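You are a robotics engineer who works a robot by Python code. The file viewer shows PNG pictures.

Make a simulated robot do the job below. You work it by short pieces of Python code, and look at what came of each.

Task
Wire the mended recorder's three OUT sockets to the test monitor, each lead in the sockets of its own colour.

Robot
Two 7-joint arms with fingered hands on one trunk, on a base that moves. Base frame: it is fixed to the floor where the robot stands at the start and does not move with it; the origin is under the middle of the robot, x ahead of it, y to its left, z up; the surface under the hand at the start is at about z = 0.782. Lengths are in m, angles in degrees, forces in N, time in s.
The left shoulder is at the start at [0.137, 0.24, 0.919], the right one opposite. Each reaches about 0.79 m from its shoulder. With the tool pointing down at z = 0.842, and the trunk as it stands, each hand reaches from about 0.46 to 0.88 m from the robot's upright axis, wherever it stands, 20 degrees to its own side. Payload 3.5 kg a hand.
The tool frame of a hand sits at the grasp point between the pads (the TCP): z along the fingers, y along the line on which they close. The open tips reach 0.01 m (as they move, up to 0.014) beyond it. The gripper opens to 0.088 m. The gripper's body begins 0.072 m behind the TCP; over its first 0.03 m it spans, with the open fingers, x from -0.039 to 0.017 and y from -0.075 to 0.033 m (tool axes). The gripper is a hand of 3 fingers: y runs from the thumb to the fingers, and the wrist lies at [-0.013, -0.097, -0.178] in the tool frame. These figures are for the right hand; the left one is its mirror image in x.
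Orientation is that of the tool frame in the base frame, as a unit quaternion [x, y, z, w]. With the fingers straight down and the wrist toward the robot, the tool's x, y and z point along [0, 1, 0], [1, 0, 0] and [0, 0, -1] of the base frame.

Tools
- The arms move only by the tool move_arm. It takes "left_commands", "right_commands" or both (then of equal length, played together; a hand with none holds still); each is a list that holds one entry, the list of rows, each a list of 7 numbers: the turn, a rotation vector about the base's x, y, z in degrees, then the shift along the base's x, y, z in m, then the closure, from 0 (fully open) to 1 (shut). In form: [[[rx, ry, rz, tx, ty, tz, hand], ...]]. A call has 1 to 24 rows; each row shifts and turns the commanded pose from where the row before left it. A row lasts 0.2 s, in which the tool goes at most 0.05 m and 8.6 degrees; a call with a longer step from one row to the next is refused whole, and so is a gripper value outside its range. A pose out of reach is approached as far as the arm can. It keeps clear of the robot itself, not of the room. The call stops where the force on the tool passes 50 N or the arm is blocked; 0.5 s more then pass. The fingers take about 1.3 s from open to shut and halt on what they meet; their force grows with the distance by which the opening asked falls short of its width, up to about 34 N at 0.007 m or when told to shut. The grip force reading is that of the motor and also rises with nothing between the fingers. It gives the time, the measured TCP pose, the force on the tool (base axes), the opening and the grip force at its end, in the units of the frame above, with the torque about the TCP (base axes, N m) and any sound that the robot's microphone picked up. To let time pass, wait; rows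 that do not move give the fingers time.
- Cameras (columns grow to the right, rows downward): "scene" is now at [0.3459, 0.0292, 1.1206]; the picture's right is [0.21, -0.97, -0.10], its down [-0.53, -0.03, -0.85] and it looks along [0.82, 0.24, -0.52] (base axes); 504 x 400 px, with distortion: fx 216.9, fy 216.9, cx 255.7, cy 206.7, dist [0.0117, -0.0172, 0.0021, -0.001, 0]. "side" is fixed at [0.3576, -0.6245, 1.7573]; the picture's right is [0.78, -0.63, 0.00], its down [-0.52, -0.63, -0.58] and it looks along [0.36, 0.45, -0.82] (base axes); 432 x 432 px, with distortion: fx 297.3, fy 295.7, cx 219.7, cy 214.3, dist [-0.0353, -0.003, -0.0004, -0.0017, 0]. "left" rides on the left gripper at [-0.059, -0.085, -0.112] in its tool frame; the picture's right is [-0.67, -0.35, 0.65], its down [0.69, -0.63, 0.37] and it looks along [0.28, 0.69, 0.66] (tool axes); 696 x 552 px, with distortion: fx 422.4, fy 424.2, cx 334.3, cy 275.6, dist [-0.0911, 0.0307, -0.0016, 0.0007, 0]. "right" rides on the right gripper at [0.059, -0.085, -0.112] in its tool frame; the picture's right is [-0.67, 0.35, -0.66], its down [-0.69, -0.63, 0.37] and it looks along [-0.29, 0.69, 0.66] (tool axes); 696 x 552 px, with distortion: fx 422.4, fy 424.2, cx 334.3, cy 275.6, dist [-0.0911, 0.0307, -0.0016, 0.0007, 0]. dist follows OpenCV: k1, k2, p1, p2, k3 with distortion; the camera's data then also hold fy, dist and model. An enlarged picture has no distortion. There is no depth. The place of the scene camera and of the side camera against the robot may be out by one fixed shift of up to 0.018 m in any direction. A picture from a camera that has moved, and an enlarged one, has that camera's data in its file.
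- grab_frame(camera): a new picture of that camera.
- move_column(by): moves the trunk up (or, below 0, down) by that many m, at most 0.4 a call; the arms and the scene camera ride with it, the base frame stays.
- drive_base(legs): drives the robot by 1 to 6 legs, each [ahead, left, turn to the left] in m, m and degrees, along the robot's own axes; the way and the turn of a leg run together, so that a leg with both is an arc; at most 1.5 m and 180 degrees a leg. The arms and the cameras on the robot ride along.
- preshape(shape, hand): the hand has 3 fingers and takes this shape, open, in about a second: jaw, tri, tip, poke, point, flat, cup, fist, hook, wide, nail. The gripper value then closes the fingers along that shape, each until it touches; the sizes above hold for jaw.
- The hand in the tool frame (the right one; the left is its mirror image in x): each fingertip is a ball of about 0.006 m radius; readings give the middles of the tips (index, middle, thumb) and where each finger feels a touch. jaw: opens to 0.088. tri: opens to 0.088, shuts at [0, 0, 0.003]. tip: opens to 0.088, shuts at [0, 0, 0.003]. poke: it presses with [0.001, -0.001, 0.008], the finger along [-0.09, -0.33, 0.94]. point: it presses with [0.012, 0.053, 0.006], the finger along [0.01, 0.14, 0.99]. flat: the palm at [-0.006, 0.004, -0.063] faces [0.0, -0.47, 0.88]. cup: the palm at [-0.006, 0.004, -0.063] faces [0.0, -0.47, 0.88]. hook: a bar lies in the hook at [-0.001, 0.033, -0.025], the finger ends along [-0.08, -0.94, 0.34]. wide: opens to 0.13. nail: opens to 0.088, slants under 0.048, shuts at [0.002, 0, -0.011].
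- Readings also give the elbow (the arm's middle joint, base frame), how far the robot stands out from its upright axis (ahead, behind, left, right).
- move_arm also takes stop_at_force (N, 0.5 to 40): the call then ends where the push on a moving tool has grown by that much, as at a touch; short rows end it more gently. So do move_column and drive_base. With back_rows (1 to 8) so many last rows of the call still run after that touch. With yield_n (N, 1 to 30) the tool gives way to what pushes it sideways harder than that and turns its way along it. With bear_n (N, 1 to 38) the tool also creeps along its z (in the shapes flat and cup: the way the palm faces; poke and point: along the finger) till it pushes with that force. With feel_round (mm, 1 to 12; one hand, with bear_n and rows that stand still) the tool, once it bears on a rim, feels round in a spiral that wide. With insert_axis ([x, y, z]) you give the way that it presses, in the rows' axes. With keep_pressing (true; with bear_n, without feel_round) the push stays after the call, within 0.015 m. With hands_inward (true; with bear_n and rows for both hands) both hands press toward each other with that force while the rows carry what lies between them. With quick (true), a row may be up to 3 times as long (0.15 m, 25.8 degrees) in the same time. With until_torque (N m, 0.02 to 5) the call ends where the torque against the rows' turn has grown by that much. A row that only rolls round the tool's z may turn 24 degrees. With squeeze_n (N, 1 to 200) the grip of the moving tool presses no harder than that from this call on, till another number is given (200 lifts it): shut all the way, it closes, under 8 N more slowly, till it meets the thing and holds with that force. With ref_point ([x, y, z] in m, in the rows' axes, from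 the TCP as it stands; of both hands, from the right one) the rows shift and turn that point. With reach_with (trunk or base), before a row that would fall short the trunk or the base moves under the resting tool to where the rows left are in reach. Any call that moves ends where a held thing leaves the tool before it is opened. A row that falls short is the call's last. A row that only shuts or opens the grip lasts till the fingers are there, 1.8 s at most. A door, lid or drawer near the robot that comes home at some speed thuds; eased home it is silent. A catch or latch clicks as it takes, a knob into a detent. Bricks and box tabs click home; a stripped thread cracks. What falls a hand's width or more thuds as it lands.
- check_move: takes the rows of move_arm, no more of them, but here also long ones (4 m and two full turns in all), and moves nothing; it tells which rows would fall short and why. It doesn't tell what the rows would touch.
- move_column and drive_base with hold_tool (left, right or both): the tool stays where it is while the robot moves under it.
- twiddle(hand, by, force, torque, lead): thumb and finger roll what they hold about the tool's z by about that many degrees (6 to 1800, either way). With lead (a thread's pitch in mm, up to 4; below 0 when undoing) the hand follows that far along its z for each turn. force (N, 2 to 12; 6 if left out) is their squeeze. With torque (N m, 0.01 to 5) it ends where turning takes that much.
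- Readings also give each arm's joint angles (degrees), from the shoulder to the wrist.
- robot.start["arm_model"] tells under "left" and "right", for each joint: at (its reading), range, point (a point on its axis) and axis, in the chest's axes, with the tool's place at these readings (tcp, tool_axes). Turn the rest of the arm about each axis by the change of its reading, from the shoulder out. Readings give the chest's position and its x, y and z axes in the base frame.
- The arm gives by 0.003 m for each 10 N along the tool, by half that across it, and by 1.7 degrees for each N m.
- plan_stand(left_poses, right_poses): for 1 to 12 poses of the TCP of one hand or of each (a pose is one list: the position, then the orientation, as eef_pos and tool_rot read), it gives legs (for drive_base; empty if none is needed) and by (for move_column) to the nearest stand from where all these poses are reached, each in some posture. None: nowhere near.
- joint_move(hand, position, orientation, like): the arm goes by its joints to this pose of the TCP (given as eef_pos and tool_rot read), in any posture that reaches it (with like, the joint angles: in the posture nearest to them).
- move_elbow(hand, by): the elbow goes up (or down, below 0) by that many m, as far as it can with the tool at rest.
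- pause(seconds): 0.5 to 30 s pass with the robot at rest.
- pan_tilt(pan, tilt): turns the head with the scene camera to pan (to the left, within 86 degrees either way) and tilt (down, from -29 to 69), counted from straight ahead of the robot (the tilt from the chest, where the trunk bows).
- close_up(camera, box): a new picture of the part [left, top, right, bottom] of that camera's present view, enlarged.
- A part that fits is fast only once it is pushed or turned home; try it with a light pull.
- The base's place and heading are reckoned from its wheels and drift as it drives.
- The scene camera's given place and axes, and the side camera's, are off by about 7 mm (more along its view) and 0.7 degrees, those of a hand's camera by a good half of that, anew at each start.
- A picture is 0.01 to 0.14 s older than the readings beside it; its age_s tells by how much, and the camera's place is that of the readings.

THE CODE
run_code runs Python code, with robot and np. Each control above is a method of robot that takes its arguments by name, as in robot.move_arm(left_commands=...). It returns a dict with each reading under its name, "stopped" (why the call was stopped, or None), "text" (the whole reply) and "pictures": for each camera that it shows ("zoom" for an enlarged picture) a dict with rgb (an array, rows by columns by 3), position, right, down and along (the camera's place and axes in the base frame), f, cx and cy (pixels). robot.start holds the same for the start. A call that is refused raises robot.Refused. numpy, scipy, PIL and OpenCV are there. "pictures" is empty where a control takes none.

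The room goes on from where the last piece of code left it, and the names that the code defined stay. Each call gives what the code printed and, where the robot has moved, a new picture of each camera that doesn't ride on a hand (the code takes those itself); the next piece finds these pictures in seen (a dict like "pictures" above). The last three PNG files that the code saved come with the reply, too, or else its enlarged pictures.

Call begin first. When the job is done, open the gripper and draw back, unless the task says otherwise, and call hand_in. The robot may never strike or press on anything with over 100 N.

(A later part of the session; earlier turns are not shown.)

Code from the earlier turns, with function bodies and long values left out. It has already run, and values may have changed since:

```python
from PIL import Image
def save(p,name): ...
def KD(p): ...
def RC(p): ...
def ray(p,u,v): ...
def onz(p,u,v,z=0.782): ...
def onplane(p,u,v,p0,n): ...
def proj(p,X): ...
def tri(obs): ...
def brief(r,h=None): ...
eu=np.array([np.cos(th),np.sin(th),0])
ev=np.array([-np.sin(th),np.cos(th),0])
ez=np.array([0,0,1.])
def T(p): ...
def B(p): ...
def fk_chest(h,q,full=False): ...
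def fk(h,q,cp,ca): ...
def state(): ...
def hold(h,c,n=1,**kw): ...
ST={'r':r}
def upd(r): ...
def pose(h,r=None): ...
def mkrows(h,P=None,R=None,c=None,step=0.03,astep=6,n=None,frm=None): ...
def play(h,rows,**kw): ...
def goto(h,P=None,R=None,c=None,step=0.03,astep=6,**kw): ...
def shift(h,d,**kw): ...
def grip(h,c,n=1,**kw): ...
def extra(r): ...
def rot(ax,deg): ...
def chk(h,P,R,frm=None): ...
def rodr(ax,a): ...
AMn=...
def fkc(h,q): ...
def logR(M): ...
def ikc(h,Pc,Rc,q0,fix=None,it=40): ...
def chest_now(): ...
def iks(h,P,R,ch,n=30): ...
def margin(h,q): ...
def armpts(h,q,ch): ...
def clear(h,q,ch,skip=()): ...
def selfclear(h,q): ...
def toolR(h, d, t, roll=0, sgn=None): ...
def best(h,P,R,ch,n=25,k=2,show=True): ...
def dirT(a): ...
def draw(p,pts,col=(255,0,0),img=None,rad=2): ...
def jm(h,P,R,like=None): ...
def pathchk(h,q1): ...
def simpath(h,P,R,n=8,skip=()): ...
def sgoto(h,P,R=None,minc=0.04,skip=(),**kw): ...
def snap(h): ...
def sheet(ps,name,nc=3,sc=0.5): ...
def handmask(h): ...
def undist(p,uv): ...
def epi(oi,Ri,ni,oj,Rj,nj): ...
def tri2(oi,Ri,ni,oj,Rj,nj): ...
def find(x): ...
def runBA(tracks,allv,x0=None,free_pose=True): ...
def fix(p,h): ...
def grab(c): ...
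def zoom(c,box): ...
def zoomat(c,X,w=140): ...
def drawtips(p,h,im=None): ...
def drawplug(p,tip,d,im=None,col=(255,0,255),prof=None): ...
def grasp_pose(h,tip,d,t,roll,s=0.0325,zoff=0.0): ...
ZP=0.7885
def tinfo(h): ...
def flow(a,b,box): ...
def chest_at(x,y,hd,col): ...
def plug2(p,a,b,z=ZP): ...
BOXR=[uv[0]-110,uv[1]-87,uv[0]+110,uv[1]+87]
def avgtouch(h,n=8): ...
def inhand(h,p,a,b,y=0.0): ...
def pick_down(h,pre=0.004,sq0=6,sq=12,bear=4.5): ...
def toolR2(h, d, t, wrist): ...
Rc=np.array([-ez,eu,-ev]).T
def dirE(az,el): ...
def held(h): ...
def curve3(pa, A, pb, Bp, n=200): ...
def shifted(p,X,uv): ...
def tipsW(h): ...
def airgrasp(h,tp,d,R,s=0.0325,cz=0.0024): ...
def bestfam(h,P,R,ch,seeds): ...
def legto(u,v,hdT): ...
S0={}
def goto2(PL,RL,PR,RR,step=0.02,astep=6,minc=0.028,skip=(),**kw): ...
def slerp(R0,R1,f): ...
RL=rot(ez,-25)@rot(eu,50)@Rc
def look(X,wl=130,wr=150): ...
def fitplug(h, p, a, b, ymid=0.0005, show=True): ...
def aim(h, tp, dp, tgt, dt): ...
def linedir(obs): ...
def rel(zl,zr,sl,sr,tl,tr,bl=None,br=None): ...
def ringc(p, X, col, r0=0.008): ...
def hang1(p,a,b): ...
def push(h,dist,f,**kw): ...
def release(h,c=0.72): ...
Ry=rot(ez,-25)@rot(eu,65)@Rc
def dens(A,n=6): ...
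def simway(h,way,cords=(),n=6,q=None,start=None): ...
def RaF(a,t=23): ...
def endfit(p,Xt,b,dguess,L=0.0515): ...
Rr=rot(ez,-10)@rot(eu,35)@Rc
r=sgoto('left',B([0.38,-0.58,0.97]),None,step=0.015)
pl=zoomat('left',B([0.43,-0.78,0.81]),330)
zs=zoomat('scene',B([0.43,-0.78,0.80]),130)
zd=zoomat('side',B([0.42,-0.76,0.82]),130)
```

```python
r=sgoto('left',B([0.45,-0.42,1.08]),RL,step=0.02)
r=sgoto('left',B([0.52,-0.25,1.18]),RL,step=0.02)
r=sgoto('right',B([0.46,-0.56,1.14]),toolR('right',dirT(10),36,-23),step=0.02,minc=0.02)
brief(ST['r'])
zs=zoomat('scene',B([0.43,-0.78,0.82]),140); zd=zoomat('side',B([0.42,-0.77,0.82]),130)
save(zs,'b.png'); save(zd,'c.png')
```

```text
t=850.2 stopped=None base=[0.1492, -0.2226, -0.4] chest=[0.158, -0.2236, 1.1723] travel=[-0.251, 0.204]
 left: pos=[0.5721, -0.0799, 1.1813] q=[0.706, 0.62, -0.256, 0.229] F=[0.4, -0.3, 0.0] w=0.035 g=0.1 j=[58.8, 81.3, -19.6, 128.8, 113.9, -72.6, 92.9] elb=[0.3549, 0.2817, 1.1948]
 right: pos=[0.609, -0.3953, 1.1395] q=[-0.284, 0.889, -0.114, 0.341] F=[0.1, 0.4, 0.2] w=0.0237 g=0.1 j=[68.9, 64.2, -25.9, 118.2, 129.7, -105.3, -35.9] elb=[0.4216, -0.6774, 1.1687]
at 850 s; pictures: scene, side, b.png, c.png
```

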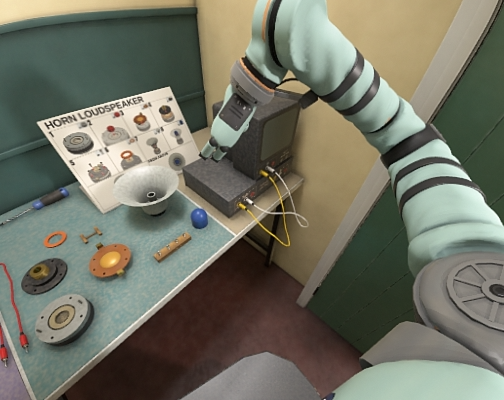

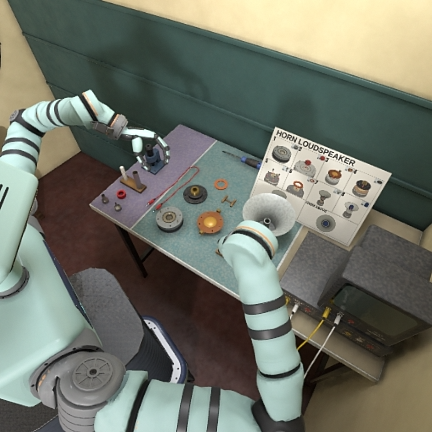

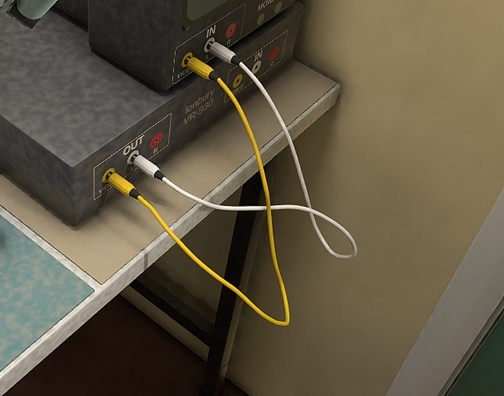

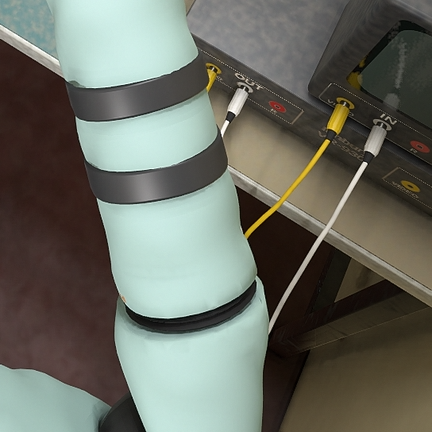

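```python
S0['ow']=S0['oy']-ev*0.034; S0['or']=S0['oy']-ev*0.068; S0['mw']=S0['my']-ev*0.0345; S0['mr']=S0['my']-ev*0.069
zs2=shifted(zs,[S0['or'],S0['mr']],[[157,140],[230,31]])
zd2=shifted(zd,[S0['or'],S0['mr']],[[278,107],[419,148]])
off=proj(zd,B([0.42,-0.76,0.82]))-np.array([215.5,215.5]); print(off)
Y1=np.array([(203,114),(180,140),(162,175),(153,215),(150,260),(156,295),(170,312)])+off
Y2=np.vstack([np.array([(328,140),(305,172),(280,203),(250,233)]),np.array([(255,245),(226,280),(213,303),(190,312),(170,312)])+off])
curve3(zs2,[(139,197),(160,220),(185,250),(215,275),(250,303),(275,321)],zd2,Y1)
curve3(zs2,[(219,79),(240,110),(256,148),(266,190),(272,240),(282,290),(288,315)],zd2,Y2)
print(AMn['right']['rng'])
ch=chest_now()
for k in ('or','mr'):
    for t,roll in ((40,0),(40,-15)):
        R=toolR('right',eu,t,roll,sgn=1); P=S0[k]-eu*0.02
        print(k,t,roll); best('right',P,R,ch,n=40,k=3)
```

```text
shift [-2.0723 -3.4492]
shift [13.4834  7.3359]
[-10.4414  -8.357 ]
(139, 197) [([0.492, -0.694, 0.839], [193.0, 106.0], np.float64(-1.0))]
(160, 220) [([0.463, -0.688, 0.838], [174.0, 127.0], np.float64(0.0))]
(185, 250) [([0.432, -0.687, 0.824], [156.0, 158.0], np.float64(0.1))]
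(215, 275) [([0.402, -0.694, 0.81], [145.0, 194.0], np.float64(0.2))]
(250, 303) [([0.37, -0.71, 0.783], [140.0, 239.0], np.float64(0.2))]
(275, 321) [([0.35, -0.727, 0.755], [144.0, 275.0], np.float64(0.2))]
(219, 79) [([0.504, -0.809, 0.902], [327.0, 141.0], np.float64(0.2))]
(240, 110) [([0.473, -0.804, 0.887], [304.0, 173.0], np.float64(0.2))]
(256, 148) [([0.446, -0.799, 0.861], [279.0, 204.0], np.float64(0.2))]
(266, 190) [([0.422, -0.792, 0.827], [253.0, 230.0], np.float64(0.1))]
(272, 240) [([0.401, -0.786, 0.776], [227.0, 258.0], np.float64(0.3))]
(282, 290) [([0.377, -0.786, 0.716], [204.0, 292.0], np.float64(0.3))]
(288, 315) [([0.357, -0.771, 0.708], [180.0, 303.0], np.float64(0.2))]
[[ -66.  170.]
 [ -23.  147.]
 [-147.  147.]
 [   2.  144.]
 [-164.  164.]
 [-164.  164.]
 [-172.  172.]]
or 40 0
    right [ 22.  30. -14.  95.  15. -82. 134.] m 38 (np.float64(0.035), 'rec', 13) self 0.154 elb [ 0.11 -0.67  0.92]
    right [ 21.  24.  -7.  95.  11. -81. 126.] m 46 (np.float64(0.035), 'rec', 13) self 0.126 elb [ 0.11 -0.64  0.91]
    right [ 20.  14.   2.  95.   5. -78. 114.] m 37 (np.float64(0.035), 'rec', 13) self 0.085 elb [ 0.12 -0.6   0.89]
or 40 -15
    right [ 19.  18.  -8.  93. -12. -74. 123.] m 41 (np.float64(0.035), 'rec', 13) self 0.096 elb [ 0.11 -0.61  0.89]
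    right [ 19.  20. -10.  93. -10. -75. 126.] m 43 (np.float64(0.035), 'rec', 13) self 0.108 elb [ 0.11 -0.62  0.9 ]
    right [ 20.  26. -16.  93. 129.  79. -92.] m 35 (np.float64(0.035), 'rec', 13) self 0.131 elb [ 0.11 -0.64  0.91]
mr 40 0
    right [ 31.  47. -12.  86.  33. -76. 127.] m 45 (np.float64(0.02), 'mon', 15) self 0.222 elb [ 0.12 -0.74  0.99]
    right [ 30.  40.  -3.  86.  29. -78. 119.] m 53 (np.float64(0.02), 'mon', 15) self 0.199 elb [ 0.13 -0.72  0.97]
    right [ 31.  22.  16.  86.  18. -79.  99.] m 45 (np.float64(0.02), 'mon', 15) self 0.14 elb [ 0.16 -0.65  0.93]
mr 40 -15
    right [ 30.  11.  22.  88.  -5. -63.  86.] m 34 (np.float64(0.032), 'mon', 13) self 0.095 elb [ 0.17 -0.6   0.91]
    right [ 31.  11.  23.  88.  -5. -63.  85.] m 34 (np.float64(0.032), 'mon', 13) self 0.093 elb [ 0.17 -0.6   0.91]
    right [ 27.  30.   2.  88.   5. -71. 110.] m 53 (np.float64(0.032), 'mon', 13) self 0.159 elb [ 0.13 -0.67  0.93]
at 850 s; pictures: none, as the robot has not moved
```

```python
def RbF(hd,t=23):
    # sgn=+1 grip of a plug that hangs down; fingers point to heading hd (table frame)
    n=dirT(hd); t=np.radians(t); z=n*np.cos(t)-ez*np.sin(t); x=-ez*np.cos(t)-n*np.sin(t); y=np.cross(z,x); return np.array([x,y,z]).T
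for hd in (-150,-120,-90,-60,-30,0,60,90,120,150,180):
    print('hd',hd); best('right',B([0.42,-0.66,0.90]),RbF(hd),ch,n=30,k=2)
print('monitor sgn -1')
for roll in (-10,-18):
    best('right',S0['mr']-eu*0.03,toolR('right',eu,40,roll),ch,n=40,k=3)
```

```text
hd -150
    right [ 103.   22. -134.   78. -135.  129. -140.] m 13 (np.float64(0.03), 'low', 15) self 0.17 elb [ 0.35 -0.59  1.2 ]
    right [  38.   -7.   -4.   77.  -17. -151.   66.] m 13 (np.float64(0.03), 'low', 15) self 0.049 elb [ 0.23 -0.5   0.92]
hd -120
    right [  26.   10.  -28.  102.   -6. -138.   47.] m 26 (np.float64(0.073), 'rec', 13) self 0.057 elb [ 0.16 -0.57  0.89]
    right [  27.   12.  -30.  102.    0. -143.   53.] m 21 (np.float64(0.073), 'rec', 13) self 0.069 elb [ 0.16 -0.58  0.9 ]
hd -90
    right [  9.  12. -24. 122. -21. -93.   7.] m 22 (np.float64(0.087), 'low', 13) self 0.033 elb [ 0.06 -0.56  0.87]
    right [  9.  13. -24. 122. -20. -94.   8.] m 22 (np.float64(0.088), 'low', 13) self 0.035 elb [ 0.06 -0.56  0.87]
hd -60
    right [ -6.   3.  -4. 131.   9. -55. -54.] m 13 (np.float64(0.103), 'low', 13) self 0.019 elb [ 0.   -0.5   0.87]
    right [ -6.   6.  -5. 131.   8. -56. -49.] m 13 (np.float64(0.103), 'low', 13) self 0.028 elb [-0.   -0.52  0.87]
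hd -30
    right [ -7.  38.  -3. 126.  57. -39. -75.] m 18 (np.float64(0.121), 'low', 13) self 0.15 elb [-0.05 -0.67  0.93]
    right [  -7.   27.    3.  126. -141.   49.   70.] m 18 (np.float64(0.121), 'low', 13) self 0.132 elb [-0.04 -0.62  0.9 ]
hd 0
    right [   0.   48.    1.  110.  122.  -58. -123.] m 34 (np.float64(0.096), 'door', 9) self 0.218 elb [-0.02 -0.72  0.96]
    right [   0.   50.   -2.  110.  124.  -55. -125.] m 34 (np.float64(0.096), 'door', 9) self 0.223 elb [-0.02 -0.72  0.97]
hd 60
    right [ 69.  64. -94.  60. -51. 118. -64.] m 46 (np.float64(0.056), 'door', 6) self 0.253 elb [ 0.19 -0.77  1.13]
    right [  73.   63. -102.   60.  -47.  117.  -66.] m 45 (np.float64(0.058), 'door', 6) self 0.251 elb [ 0.2  -0.77  1.14]
hd 90
    right none
hd 120
    right none
hd 150
    right none
hd 180
    right [  95.   19. -135.   49. -132.  150. -161.] m 11 (np.float64(0.03), 'low', 15) self 0.173 elb [ 0.35 -0.58  1.16]
    right [  94.   20. -132.   49. -138.  154. -164.] m 8 (np.float64(0.03), 'low', 15) self 0.175 elb [ 0.35 -0.59  1.15]
monitor sgn -1
    right [  67.   30.   73.   34.   47. -129. -119.] m 32 (np.float64(0.037), 'mon', 13) self 0.209 elb [ 0.27 -0.7   1.08]
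    right [  70.   30.   82.   34.   36. -128. -123.] m 32 (np.float64(0.037), 'mon', 13) self 0.209 elb [ 0.27 -0.7   1.08]
    right [  74.   30.   98.   34.   18. -126. -129.] m 32 (np.float64(0.037), 'mon', 13) self 0.21 elb [ 0.28 -0.7   1.1 ]
    right [ 80.  23. 106.  48.  98. 121. -46.] m 41 (np.float64(0.037), 'mon', 13) self 0.196 elb [ 0.31 -0.66  1.11]
    right [  50.   39.   19.   47.   94. -113. -109.] m 45 (np.float64(0.037), 'mon', 13) self 0.216 elb [ 0.21 -0.73  1.03]
    right [  53.   33.   35.   47.   81. -122. -110.] m 42 (np.float64(0.037), 'mon', 13) self 0.204 elb [ 0.23 -0.71  1.03]
at 850 s; pictures: none, as the robot has not moved
```

```python
Rp=toolR('right',-eu,0,0,sgn=1); print(T(Rp[:,0]),T(Rp[:,1]),T(Rp[:,2]))
Rup=rot(ez,-20)@rot(eu,55)@np.array([ev,eu,-ez]).T; print(T(Rup[:,0]),T(Rup[:,1]),T(Rup[:,2]))
for (u,v,hd,col) in [(0.17,-0.02,8,0.185),(0.13,0.0,0,0.185),(0.15,0.04,0,0.2)]:
    b=B([u,v,0]); c=chest_at(b[0],b[1],hd+17.8,col); print(u,v,hd,col)
    best('right',B([0.63,-0.07,0.79]),Rp,c,n=25,k=1); best('right',B([0.79,-0.12,1.12]),Rup,c,n=25,k=1)
    best('left',B([0.77,-0.11,0.84]),Ry,c,n=25,k=1); best('left',B([0.70,-0.08,1.30]),Ry,c,n=25,k=1)
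```

```text
[-1.  0.  0.] [-0.  1.  0.] [ 0.  0. -1.]
[0.1962 0.539  0.8192] [ 0.9397 -0.342   0.    ] [ 0.2802  0.7698 -0.5736]
0.17 -0.02 8 0.185
    right [  50.   54.  -47.  110. -119.   70.  132.] m 34 (np.float64(0.025), 'tube', 13) self 0.206 elb [ 0.5  -0.42  0.96]
    right [  59.   46.   -4.  113.   78. -102.  120.] m 31 (np.float64(0.093), 'low', 4) self 0.207 elb [ 0.54 -0.38  0.99]
    left [ 70.  -4. -25.  54.  61. -74.  38.] m 19 (np.float64(0.015), 'press', 10) self 0.133 elb [0.48 0.16 0.95]
    left [ 129.   20.  -41.   43.  123. -105.   69.] m 41 (np.float64(0.342), 'back', 13) self 0.078 elb [0.49 0.19 1.27]
0.13 0.0 0 0.185
    right [ 85.  51. -89.  92. 125. -45. -36.] m 39 (np.float64(0.025), 'tube', 13) self 0.221 elb [ 0.49 -0.38  1.08]
    right [  68.   26.    0.   95.   69. -101.  101.] m 49 (np.float64(0.087), 'low', 4) self 0.192 elb [ 0.49 -0.31  0.98]
    left [ 86.  16. -67.  50.  92. -47.  43.] m 39 (np.float64(0.015), 'press', 10) self 0.169 elb [0.51 0.21 1.03]
    left [132.  26. -57.  37. 131. -99.  62.] m 33 (np.float64(0.342), 'back', 13) self 0.095 elb [0.47 0.19 1.29]
0.15 0.04 0 0.2
    right [ 83.  56. -94.  95. 129. -40. -45.] m 35 (np.float64(0.025), 'tube', 13) self 0.228 elb [ 0.48 -0.37  1.1 ]
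    right [ 62.  37.  -3.  99.  76. -94. 101.] m 45 (np.float64(0.103), 'low', 4) self 0.211 elb [ 0.48 -0.33  1.  ]
    left [ 97.  10. -98.  44. 117. -30.  39.] m 33 (np.float64(0.015), 'press', 10) self 0.159 elb [0.53 0.2  1.09]
    left [127.  21. -49.  41. 121. -99.  68.] m 39 (np.float64(0.342), 'back', 13) self 0.092 elb [0.49 0.21 1.29]
at 850 s; pictures: none, as the robot has not moved
```

```python
legs=legto(0.15,0.0,3); print(legs)
r=upd(robot.drive_base(legs=legs)); brief(r); print(r['stands out'], extra(r))
r=upd(robot.move_column(by=-0.06,hold_tool='both')); brief(r)
r=upd(robot.pan_tilt(pan=-5,tilt=35))
print(T(pose('left')[0]),T(pose('right')[0]))
```

```text
[[-0.008254584914873268, 0.26840320913539994, 0.0], [0.0, 0.0, 21.2]]
t=853.5 stopped=None base=[0.1477, 0.0498, 19.7] chest=[0.1549, 0.0498, 1.174] travel=[-0.249, 0.205]
 left: pos=[0.4928, 0.3272, 1.18] q=[0.586, 0.735, -0.21, 0.269] F=[-0.4, 0.4, -0.5] w=0.035 g=0.1 j=[59.1, 81.3, -19.8, 128.8, 114.0, -72.9, 93.0] elb=[0.1628, 0.5902, 1.1943]
 right: pos=[0.6369, 0.0475, 1.1397] q=[-0.436, 0.825, -0.049, 0.356] F=[0.0, -0.2, 0.6] w=0.0237 g=0.0 j=[68.7, 64.2, -25.7, 118.2, 129.8, -105.1, -36.1] elb=[0.5603, -0.2831, 1.1694]
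[0.48, 0.265, 0.577, 0.53] 
t=855.1 stopped=None base=[0.1477, 0.0497, 19.6] chest=[0.1728, 0.0561, 1.1115] travel=[-0.189, 0.265]
 left: pos=[0.4907, 0.3261, 1.1826] q=[0.587, 0.735, -0.21, 0.269] F=[-0.3, -0.6, 0.1] w=0.035 g=0.0 j=[73.7, 85.9, -18.6, 126.1, 126.1, -79.8, 97.1] elb=[0.1825, 0.5944, 1.1699]
 right: pos=[0.6345, 0.0457, 1.1408] q=[-0.436, 0.825, -0.05, 0.356] F=[-0.1, 0.1, 0.7] w=0.0237 g=0.1 j=[83.2, 69.3, -26.2, 116.3, 141.0, -109.2, -30.6] elb=[0.5776, -0.2791, 1.1524]
[0.5695 0.1621 1.181 ] [ 0.6204 -0.1501  1.14  ]
at 856 s; pictures: scene, side
```

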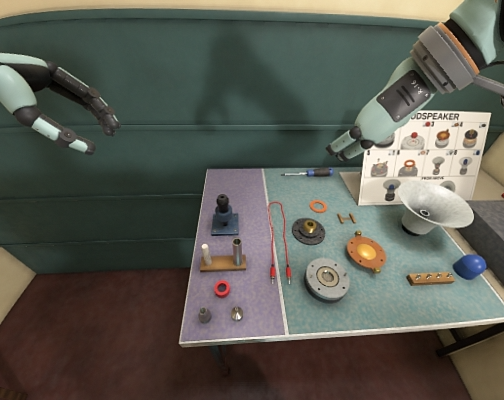

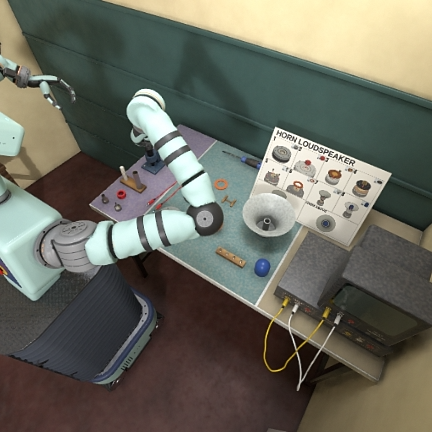

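```python
print(simpath('right',B([0.62,-0.08,0.88]),Rp))
r=sgoto('right',B([0.62,-0.09,0.98]),Rp,c=0.72,step=0.02)
r=sgoto('right',B([0.62,-0.08,0.88]),Rp,step=0.02,minc=0.03); brief(ST['r'],'right')
zr=zoomat('right',B([0.62,-0.09,0.79]),260); save(zr,'a.png'); save(grab('right'),'b.png')
```

```text
((np.float64(0.048), 'tube', 13), 27, array([ 58.,  51., -42., 107., 113., -85.,  -6.]))
t=860.3 stopped=None base=[0.1477, 0.0498, 19.6] chest=[0.1742, 0.0586, 1.1124] travel=[-0.189, 0.265]
 right: pos=[0.612, 0.1126, 0.8814] q=[-0.155, 0.988, 0.0, 0.002] F=[0.0, -0.1, -0.3] w=0.0254 g=0.1 j=[59.1, 52.6, -42.7, 109.3, 113.5, -82.9, -5.8] elb=[0.5745, -0.251, 1.01]
at 860 s; pictures: scene, side, a.png, b.png
```

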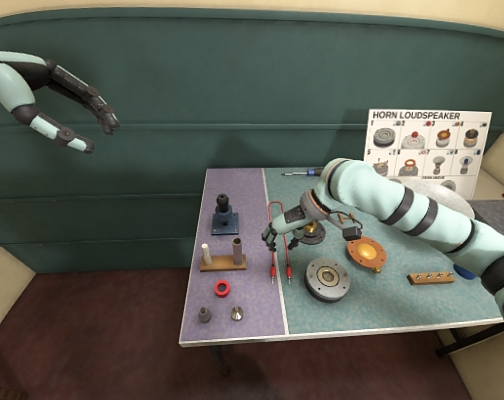

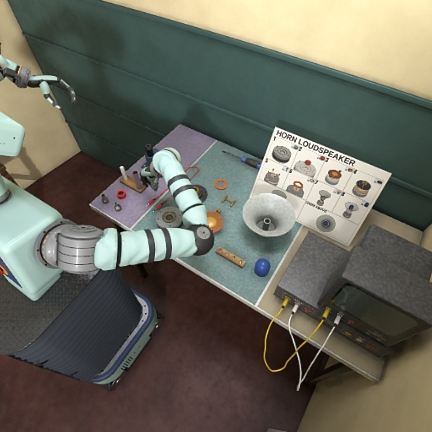

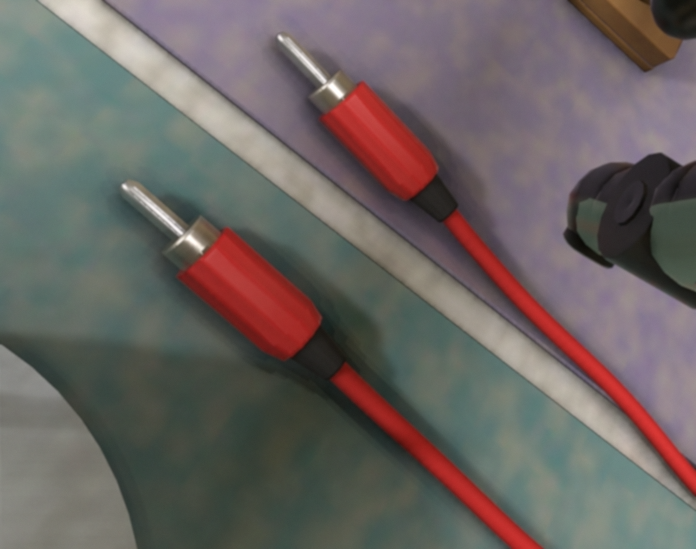

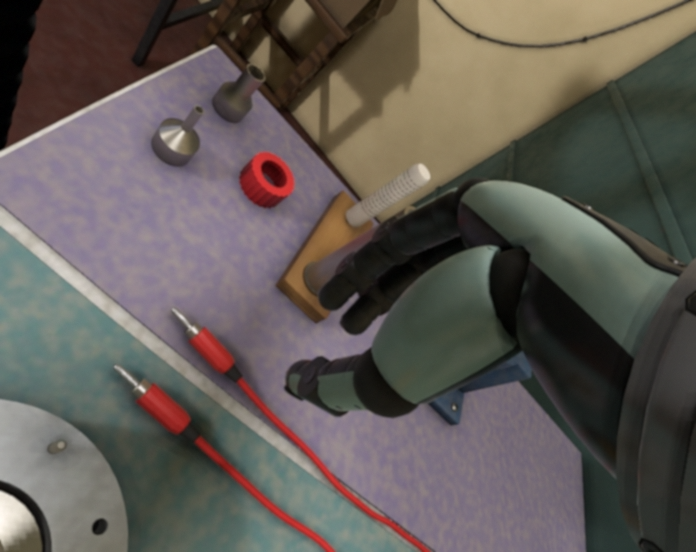

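```python
tL,dL=plug2(zr,(281,36),(450,216)); tR,dR=plug2(zr,(125,186),(339,372))
pr=grab('right')
print('stand corners',T(onz(pr,278,287,0.79)),T(onz(pr,318,321,0.79)))
print('magnet edge',[T(onz(pr,*p,0.81)) for p in [(40,408),(100,460),(127,530)]])
zs=zoomat('scene',B([0.73,-0.09,0.79]),130); save(zs,'a.png')
```

```text
plug [ 0.5789 -0.0625  0.7885] len 0.0526 dir 172.5
plug [ 0.5759 -0.1043  0.7885] len 0.0529 dir 175.9
stand corners [ 0.6198 -0.0034  0.79  ] [ 0.6562 -0.0007  0.79  ]
magnet edge [array([ 0.5634, -0.1402,  0.81  ]), array([ 0.5926, -0.1429,  0.81  ]), array([ 0.6167, -0.1573,  0.81  ])]
at 860 s; pictures: a.png
```

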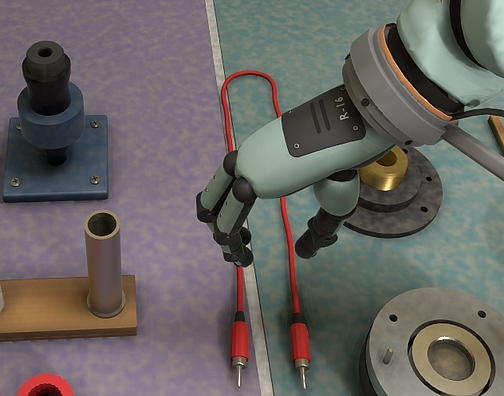

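```python
Rp2=toolR('right',dL,0,0,sgn=1); Pg=tL-dL*0.0285; Ph=Pg.copy(); Ph[2]=0.816
r=sgoto('right',Ph+ez*0.02,Rp2,c=0.76,step=0.012,minc=0.015)
r=shift('right',Ph-pose('right')[0],step=0.006); upd(robot.pause(seconds=0.5))
zr=zoomat('right',Pg,200); save(zr,'a.png'); Image.fromarray(drawplug(zr,tL,dL)).save('b.png'); print(T(pose('right')[0]),T(Ph))
```

```text
[ 0.6071 -0.0659  0.8135] [ 0.6072 -0.0662  0.816 ]
at 863 s; pictures: scene, side, a.png, b.png
```

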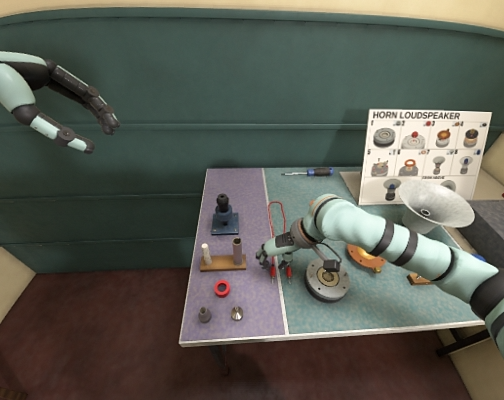

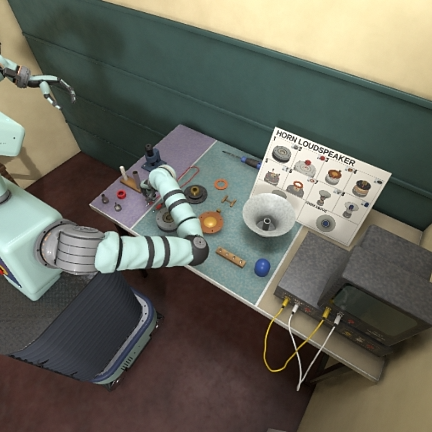

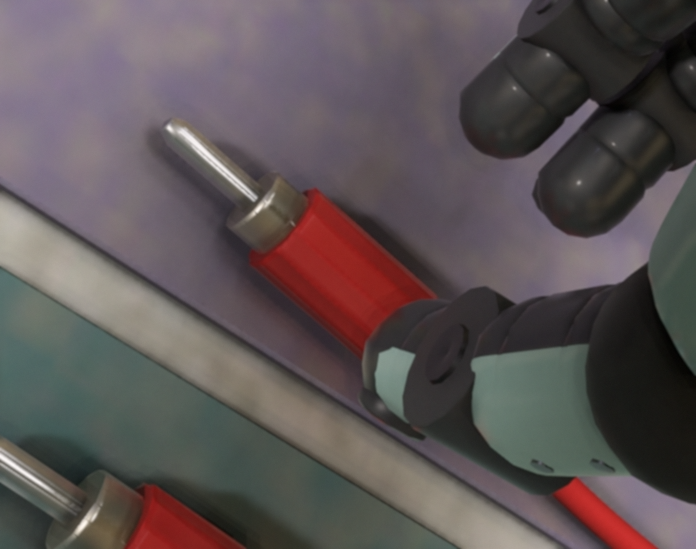

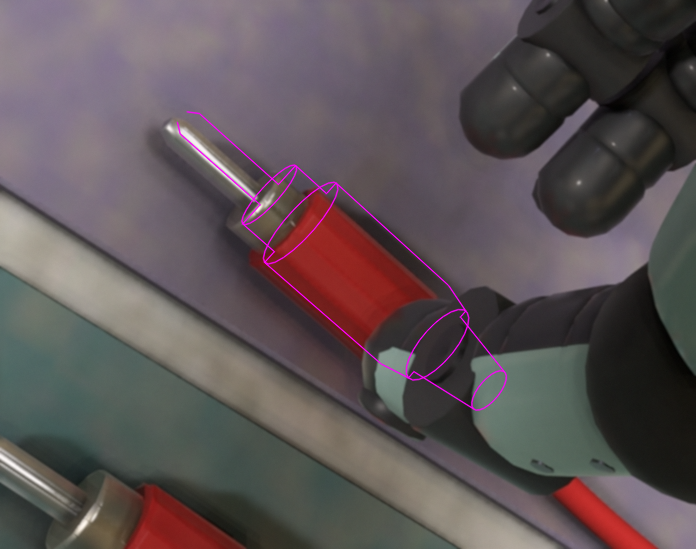

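```python
t2=onz(zr,170,125,ZP); print(T(t2),T(tL))
tm=(t2+tL)/2; Pg=tm-dL*0.0285; d_=Pg-pose('right')[0]; d_[2]=0; print(T(d_))
r=shift('right',d_,step=0.002)
pick_down('right',pre=0.007,sq0=5,sq=7,bear=4.5); tinfo('right'); avgtouch('right',2)
zr=zoom('right',BOXR); save(zr,'a.png'); print(T(pose('right')[0]))
```

```text
[ 0.5782 -0.0644  0.7885] [ 0.579  -0.0625  0.7885]
[-0.0003 -0.0012  0.    ]
STOPPED stopped in row 13 (right hand): the force on the tool changed by as much as was asked; the commanded pose now lies on the row's line, as far along as the tool got
  z 0.7916
  w 0.0192 g 0.0 tips [[0.0052, 0.0169, 0.0027], [-0.0088, 0.0175, 0.0028], [-0.0007, -0.0171, 0.0034]] touch [None, None, [0.0033, -0.0205, 0.01]] F [0.78, 0.22, 3.76] | right joints allow a turn about the tool's z of: [130.0, -240.0]
  w 0.001 g 5.1 tips [[0.0052, 0.0054, 0.0035], [-0.01, 0.0069, 0.0028], [0.0004, -0.0131, 0.0042]] touch [[0.0051, 0.0035, 0.0055], [-0.0092, 0.0028, 0.0033], [-0.0004, -0.008, 0.0037]] F [0.17, -1.61, 3.14] | right joints allow a turn about the tool's z of: [130.0, -240.0]
  w 0.0009 g 4.7 tips [[0.0048, 0.0064, 0.0034], [-0.0097, 0.0067, 0.0038], [-0.0001, -0.0125, 0.0043]] touch [[0.0037, 0.0018, 0.0037], [-0.0096, 0.0025, 0.0037], [0.0003, -0.0081, 0.0023]] F [1.0, 0.3, -0.9] | right joints allow a turn about the tool's z of: [130.0, -240.0]
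  w 0.0006 g 6.4 tips [[0.0056, 0.0053, 0.0044], [-0.0097, 0.0067, 0.0038], [-0.0004, -0.0117, 0.0026]] touch [[0.0051, 0.0029, 0.0037], [-0.0092, 0.0034, 0.004], [0.0, -0.0077, 0.003]] F [-0.19, 0.05, -0.18] | right joints allow a turn about the tool's z of: [130.0, -240.0]
  touch [[0.0048, 0.0024, 0.0038], [-0.0092, 0.0024, 0.0044], [-0.0002, -0.0079, 0.0029]] tips [[0.0056, 0.0053, 0.0044], [-0.0097, 0.0067, 0.0038], [-0.0004, -0.0117, 0.0026]] F [-0.17 -0.06 -0.05] g 6.3
[ 0.6083 -0.067   0.804 ]
at 873 s; pictures: scene, side, a.png
```

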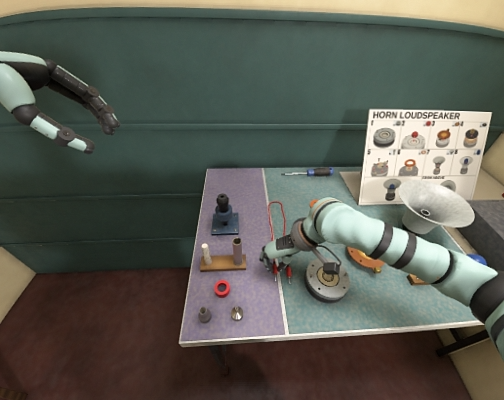

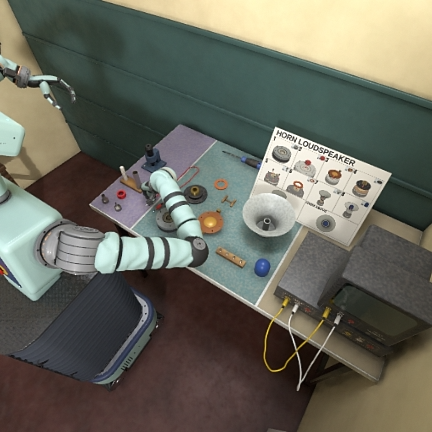

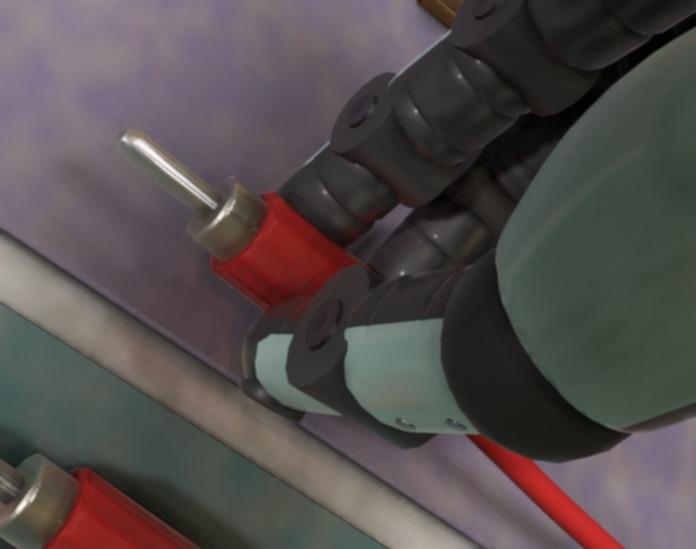

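```python
R0=pose('right')[1]
r=sgoto('right',B([0.645,-0.075,0.90]),slerp(R0,Rup,0.2),step=0.012,astep=4,minc=0.012); tinfo('right')
if r and held('right'):
    r=sgoto('right',B([0.74,-0.08,1.02]),slerp(R0,Rup,0.7),step=0.012,astep=4,minc=0.03); tinfo('right')
zr=zoom('right',BOXR); save(zr,'a.png'); save(zoomat('scene',B([0.75,-0.09,0.90]),190),'b.png'); brief(ST['r'],'right')
```

```text
w 0.0006 g 6.9 tips [[0.0039, 0.0055, 0.0036], [-0.0105, 0.0068, 0.003], [0.0003, -0.0117, 0.004]] touch [[0.0038, 0.0031, 0.0047], [-0.0094, 0.0035, 0.0045], [0.0002, -0.0081, 0.0024]] F [0.8, -0.1, -0.6] | right joints allow a turn about the tool's z of: [100.0, -90.0]
  w 0.0009 g 6.8 tips [[0.0039, 0.0055, 0.0036], [-0.0105, 0.0068, 0.003], [-0.0014, -0.0123, 0.0046]] touch [[0.0042, 0.0016, 0.004], [-0.0094, 0.0031, 0.0045], [-0.0012, -0.0079, 0.0027]] F [1.1, 0.3, -0.1] | right joints allow a turn about the tool's z of: [120.0, -120.0]
t=879.0 stopped=None base=[0.1477, 0.0498, 19.6] chest=[0.1747, 0.0577, 1.1105] travel=[-0.19, 0.264]
 right: pos=[0.7292, 0.1488, 1.0208] q=[0.458, 0.815, 0.256, -0.244] F=[1.1, 0.3, -0.1] w=0.0009 g=6.8 j=[59.9, 56.9, -31.1, 108.3, 82.5, -60.2, 74.6] elb=[0.5713, -0.2672, 1.0296]
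at 879 s; pictures: scene, side, a.png, b.png
```

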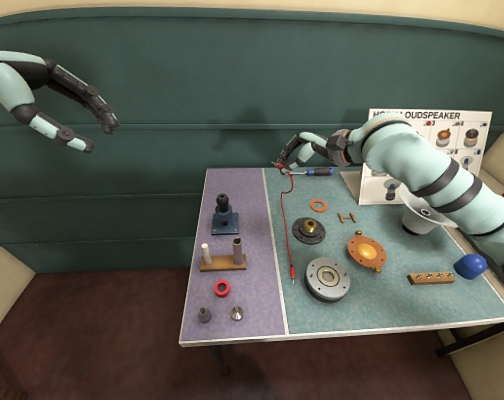

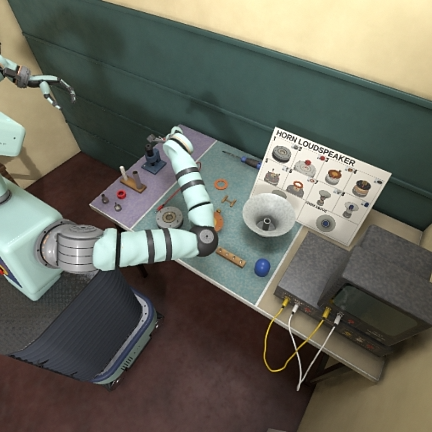

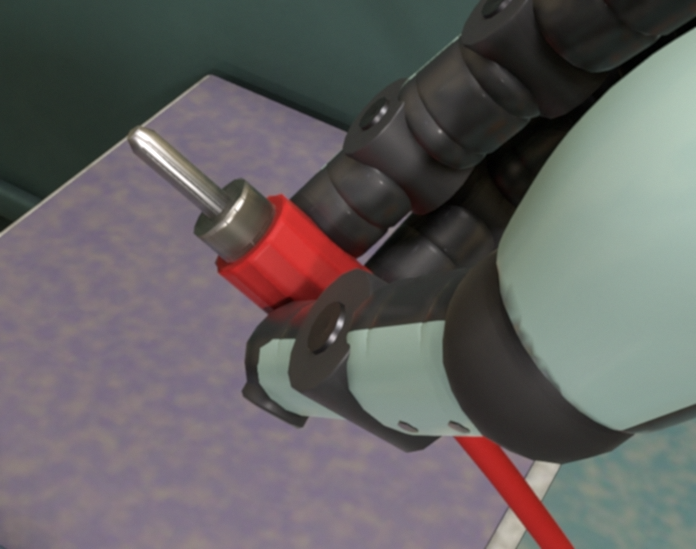

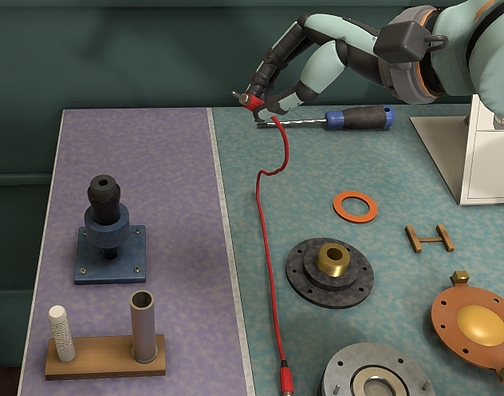

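```python
r=sgoto('right',B([0.775,-0.075,1.135]),Rup,step=0.012,astep=4); tinfo('right')
Rk=rot(ez,30)@rot(eu,48)@Rc; print(T(Rk[:,2]),T(Rk[:,1]))
print(simpath('left',B([0.70,0.0,1.0]),Rk))
r=sgoto('left',B([0.66,0.03,1.05]),Rk,c=0.35,step=0.02)
upd(robot.pause(seconds=0.5))
pa=grab('left'); save(pa,'a.png'); zs=zoomat('scene',B([0.76,-0.10,0.93]),220); save(zs,'b.png'); brief(ST['r']); tinfo('right')
```

```text
w 0.0009 g 6.9 tips [[0.0039, 0.0055, 0.0036], [-0.0105, 0.0068, 0.003], [-0.0014, -0.0123, 0.0046]] touch [[0.0044, 0.0022, 0.0047], [-0.0096, 0.0032, 0.0031], [-0.001, -0.0079, 0.0023]] F [0.7, -0.1, -0.2] | right joints allow a turn about the tool's z of: [50.0, -50.0]
[ 0.3346 -0.5795 -0.7431] [ 0.866  0.5   -0.   ]
((np.float64(0.109), 'press', 13), 9, array([  85.,   41.,  -61.,  115.,   66., -102.,  163.]))
t=884.6 stopped=None base=[0.1477, 0.0498, 19.6] chest=[0.1761, 0.0578, 1.11] travel=[-0.19, 0.264]
 left: pos=[0.619, 0.231, 1.0501] q=[0.335, 0.872, -0.127, 0.334] F=[-0.3, 0.3, 0.4] w=0.0547 g=0.0 j=[91.9, 50.2, -60.0, 127.3, 79.6, -108.7, 171.2] elb=[0.3653, 0.5153, 1.1371]
 right: pos=[0.7616, 0.1635, 1.1332] q=[0.637, 0.617, 0.334, -0.32] F=[-0.1, -0.1, 0.7] w=0.0009 g=7.0 j=[75.4, 55.1, -31.7, 106.8, 75.9, -80.1, 125.1] elb=[0.5996, -0.2294, 1.0844]
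  w 0.0009 g 7.0 tips [[0.0039, 0.0055, 0.0036], [-0.0105, 0.0068, 0.003], [-0.0014, -0.0123, 0.0046]] touch [[0.0035, 0.0024, 0.0041], [-0.0091, 0.0024, 0.0046], [-0.0005, -0.0083, 0.0031]] F [-0.09, 0.02, 0.02] |
at 885 s; pictures: scene, side, a.png, b.png
```

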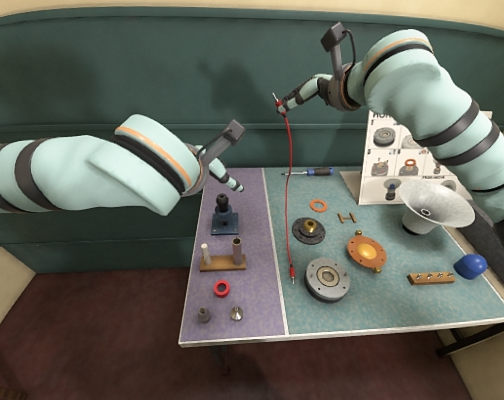

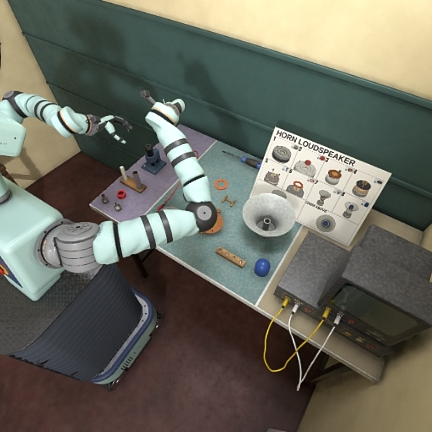

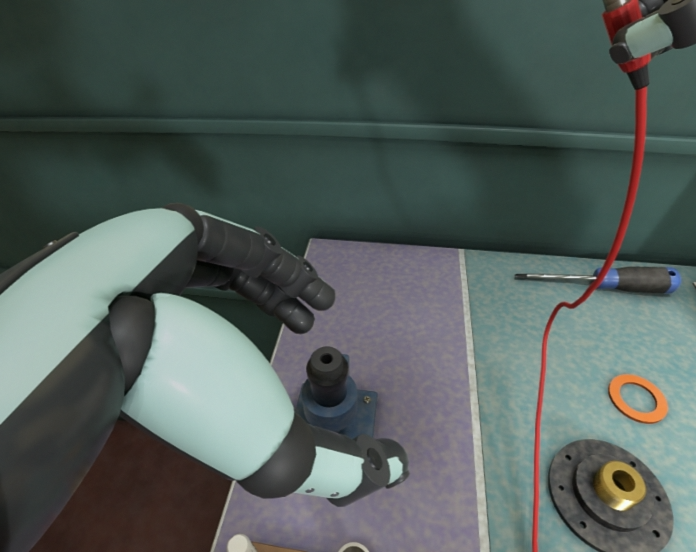

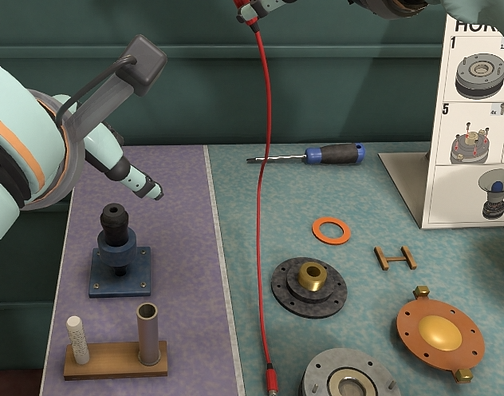

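```python
Rk=rot(ez,-5)@rot(eu,48)@Rc
r=sgoto('left',B([0.76,0.03,1.02]),Rk,step=0.02)
upd(robot.pause(seconds=0.5))
pb=grab('left'); save(pb,'a.png'); brief(ST['r'],'left'); tinfo('right')
```

```text
t=886.7 stopped=None base=[0.1477, 0.0498, 19.6] chest=[0.176, 0.0571, 1.1094] travel=[-0.19, 0.264]
 left: pos=[0.714, 0.2596, 1.0196] q=[0.585, 0.729, -0.224, 0.278] F=[0.2, 0.4, -0.6] w=0.0547 g=0.0 j=[80.3, 47.8, -50.7, 93.8, 87.5, -60.4, 85.5] elb=[0.358, 0.5206, 1.0805]
  w 0.0009 g 7.2 tips [[0.0039, 0.0055, 0.0036], [-0.0105, 0.0068, 0.003], [-0.0014, -0.0123, 0.0046]] touch [[0.0041, 0.0022, 0.0037], [-0.0086, 0.0033, 0.0038], [-0.0011, -0.0076, 0.0035]] F [0.23, 0.14, -0.46] |
at 887 s; pictures: scene, side, a.png
```

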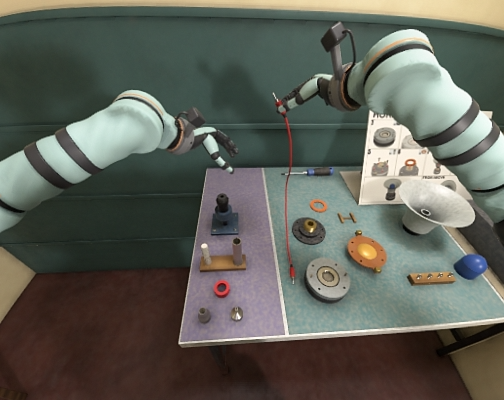

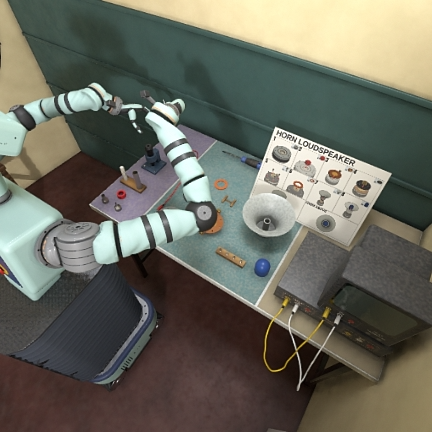

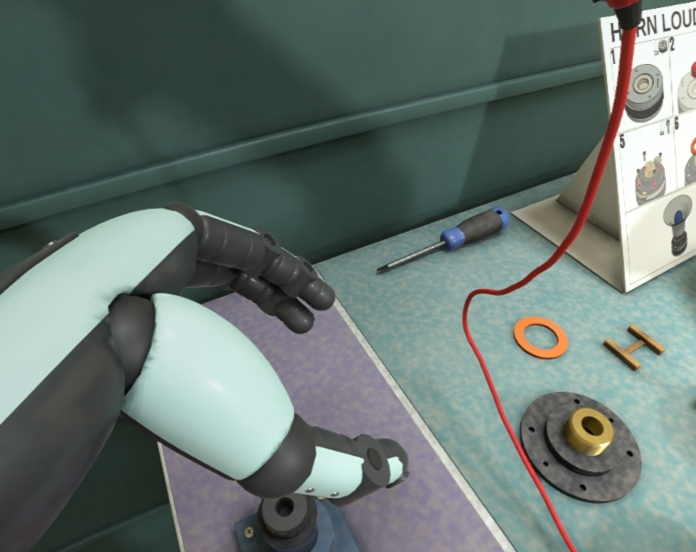

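```python
A=[(630,28),(622,90),(605,150),(585,210),(555,258),(525,281),(500,293),(478,291),(466,305),(467,330),(483,365),(500,410),(520,452),(545,495)]
Bp=[(642,88),(641,140),(632,195),(617,245),(600,280),(583,299),(571,307),(562,303),(552,318),(545,340),(542,380),(539,430),(537,490),(535,550)]
curve3(pb,A,pa,Bp)
zs2=shifted(zs,[tri([(pb,630,28),(pa,642,88)])[0]],[[256,31]])
curve3(pb,A,zs2,[(256,31),(265,65),(269,100),(268,140),(263,165),(260,200),(259,240),(261,280),(263,320),(268,360)])
```

```text
(630, 28) [([0.772, -0.085, 1.11], [642.0, 93.0], np.float64(0.1))]
(622, 90) [([0.771, -0.093, 1.09], [641.0, 138.0], np.float64(2.0))]
(605, 150) [([0.773, -0.101, 1.064], [633.0, 188.0], np.float64(1.0))]
(585, 210) [([0.774, -0.107, 1.032], [619.0, 239.0], np.float64(0.6))]
(555, 258) [([0.783, -0.113, 0.994], [600.0, 280.0], np.float64(0.8))]
(525, 281) [([0.799, -0.118, 0.962], [583.0, 298.0], np.float64(1.2))]
(500, 293) [([0.807, -0.11, 0.948], [562.0, 303.0], np.float64(0.7))]
(478, 291) [([0.838, -0.126, 0.914], [561.0, 305.0], np.float64(0.8))]
(466, 305) [([0.85, -0.13, 0.886], [552.0, 318.0], np.float64(0.9))]
(467, 330) [([0.841, -0.13, 0.863], [545.0, 342.0], np.float64(0.1))]
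(483, 365) [([0.812, -0.125, 0.853], [542.0, 374.0], np.float64(0.6))]
(500, 410) [([0.782, -0.126, 0.826], [540.0, 419.0], np.float64(0.7))]
(520, 452) [([0.751, -0.125, 0.809], [538.0, 462.0], np.float64(0.4))]
(545, 495) [([0.717, -0.119, 0.808], [537.0, 502.0], np.float64(0.9))]
shift [ 0.7377 -5.5741]
(630, 28) [([0.772, -0.085, 1.11], [256.0, 31.0], np.float64(1.0))]
(622, 90) [([0.771, -0.092, 1.09], [262.0, 54.0], np.float64(0.8))]
(605, 150) [([0.773, -0.1, 1.065], [266.0, 78.0], np.float64(0.8))]
(585, 210) [([0.774, -0.107, 1.033], [269.0, 106.0], np.float64(1.0))]
(555, 258) [([0.782, -0.112, 0.996], [268.0, 133.0], np.float64(0.7))]
(525, 281) [([0.797, -0.116, 0.965], [266.0, 148.0], np.float64(1.2))]
(500, 293) [([0.815, -0.12, 0.936], [264.0, 159.0], np.float64(0.0))]
(478, 291) [([0.838, -0.126, 0.914], [264.0, 161.0], np.float64(0.3))]
(466, 305) [([0.849, -0.13, 0.887], [262.0, 172.0], np.float64(0.1))]
(467, 330) [([0.84, -0.129, 0.865], [261.0, 189.0], np.float64(0.5))]
(483, 365) [([0.811, -0.124, 0.854], [260.0, 211.0], np.float64(0.0))]
(500, 410) [([0.779, -0.12, 0.836], [259.0, 237.0], np.float64(0.8))]
(520, 452) [([0.749, -0.119, 0.819], [260.0, 264.0], np.float64(0.6))]
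(545, 495) [([0.716, -0.117, 0.81], [261.0, 289.0], np.float64(0.3))]
at 887 s; pictures: none, as the robot has not moved
```

```python
r=sgoto('right',B([0.735,-0.075,1.235]),Rup,step=0.008); tinfo('right')
r=sgoto('left',B([0.75,0.03,1.04]),Rk,step=0.02)
upd(robot.pause(seconds=1))
pb=grab('left'); save(pb,'a.png'); zs=zoomat('scene',B([0.72,-0.10,1.0]),290); save(zs,'b.png'); tinfo('right'); print(proj(zs,tipsW('right')),proj(zs,tipsW('left')))
```

```text
w 0.0008 g 6.9 tips [[0.0064, 0.0062, 0.0043], [-0.0105, 0.0068, 0.003], [0.0011, -0.0127, 0.004]] touch [[0.0061, 0.0014, 0.004], [-0.0094, 0.0028, 0.0047], [0.0008, -0.0093, 0.0041]] F [0.2, -0.2, -0.2] | right joints allow a turn about the tool's z of: [70.0, -160.0]
  w 0.0008 g 6.5 tips [[0.0064, 0.0062, 0.0043], [-0.0105, 0.0068, 0.003], [0.0011, -0.0127, 0.004]] touch [[0.0058, 0.0016, 0.0042], [-0.0091, 0.0022, 0.0035], [0.0014, -0.0089, 0.0043]] F [0.12, 0.06, -0.09] | 
[[245.5997 -33.8067]
 [256.0143 -14.4806]
 [244.2897 -23.563 ]] [[156.1869 147.0606]
 [148.6811 152.6754]
 [147.3315 179.0951]]
at 893 s; pictures: scene, side, a.png, b.png
```

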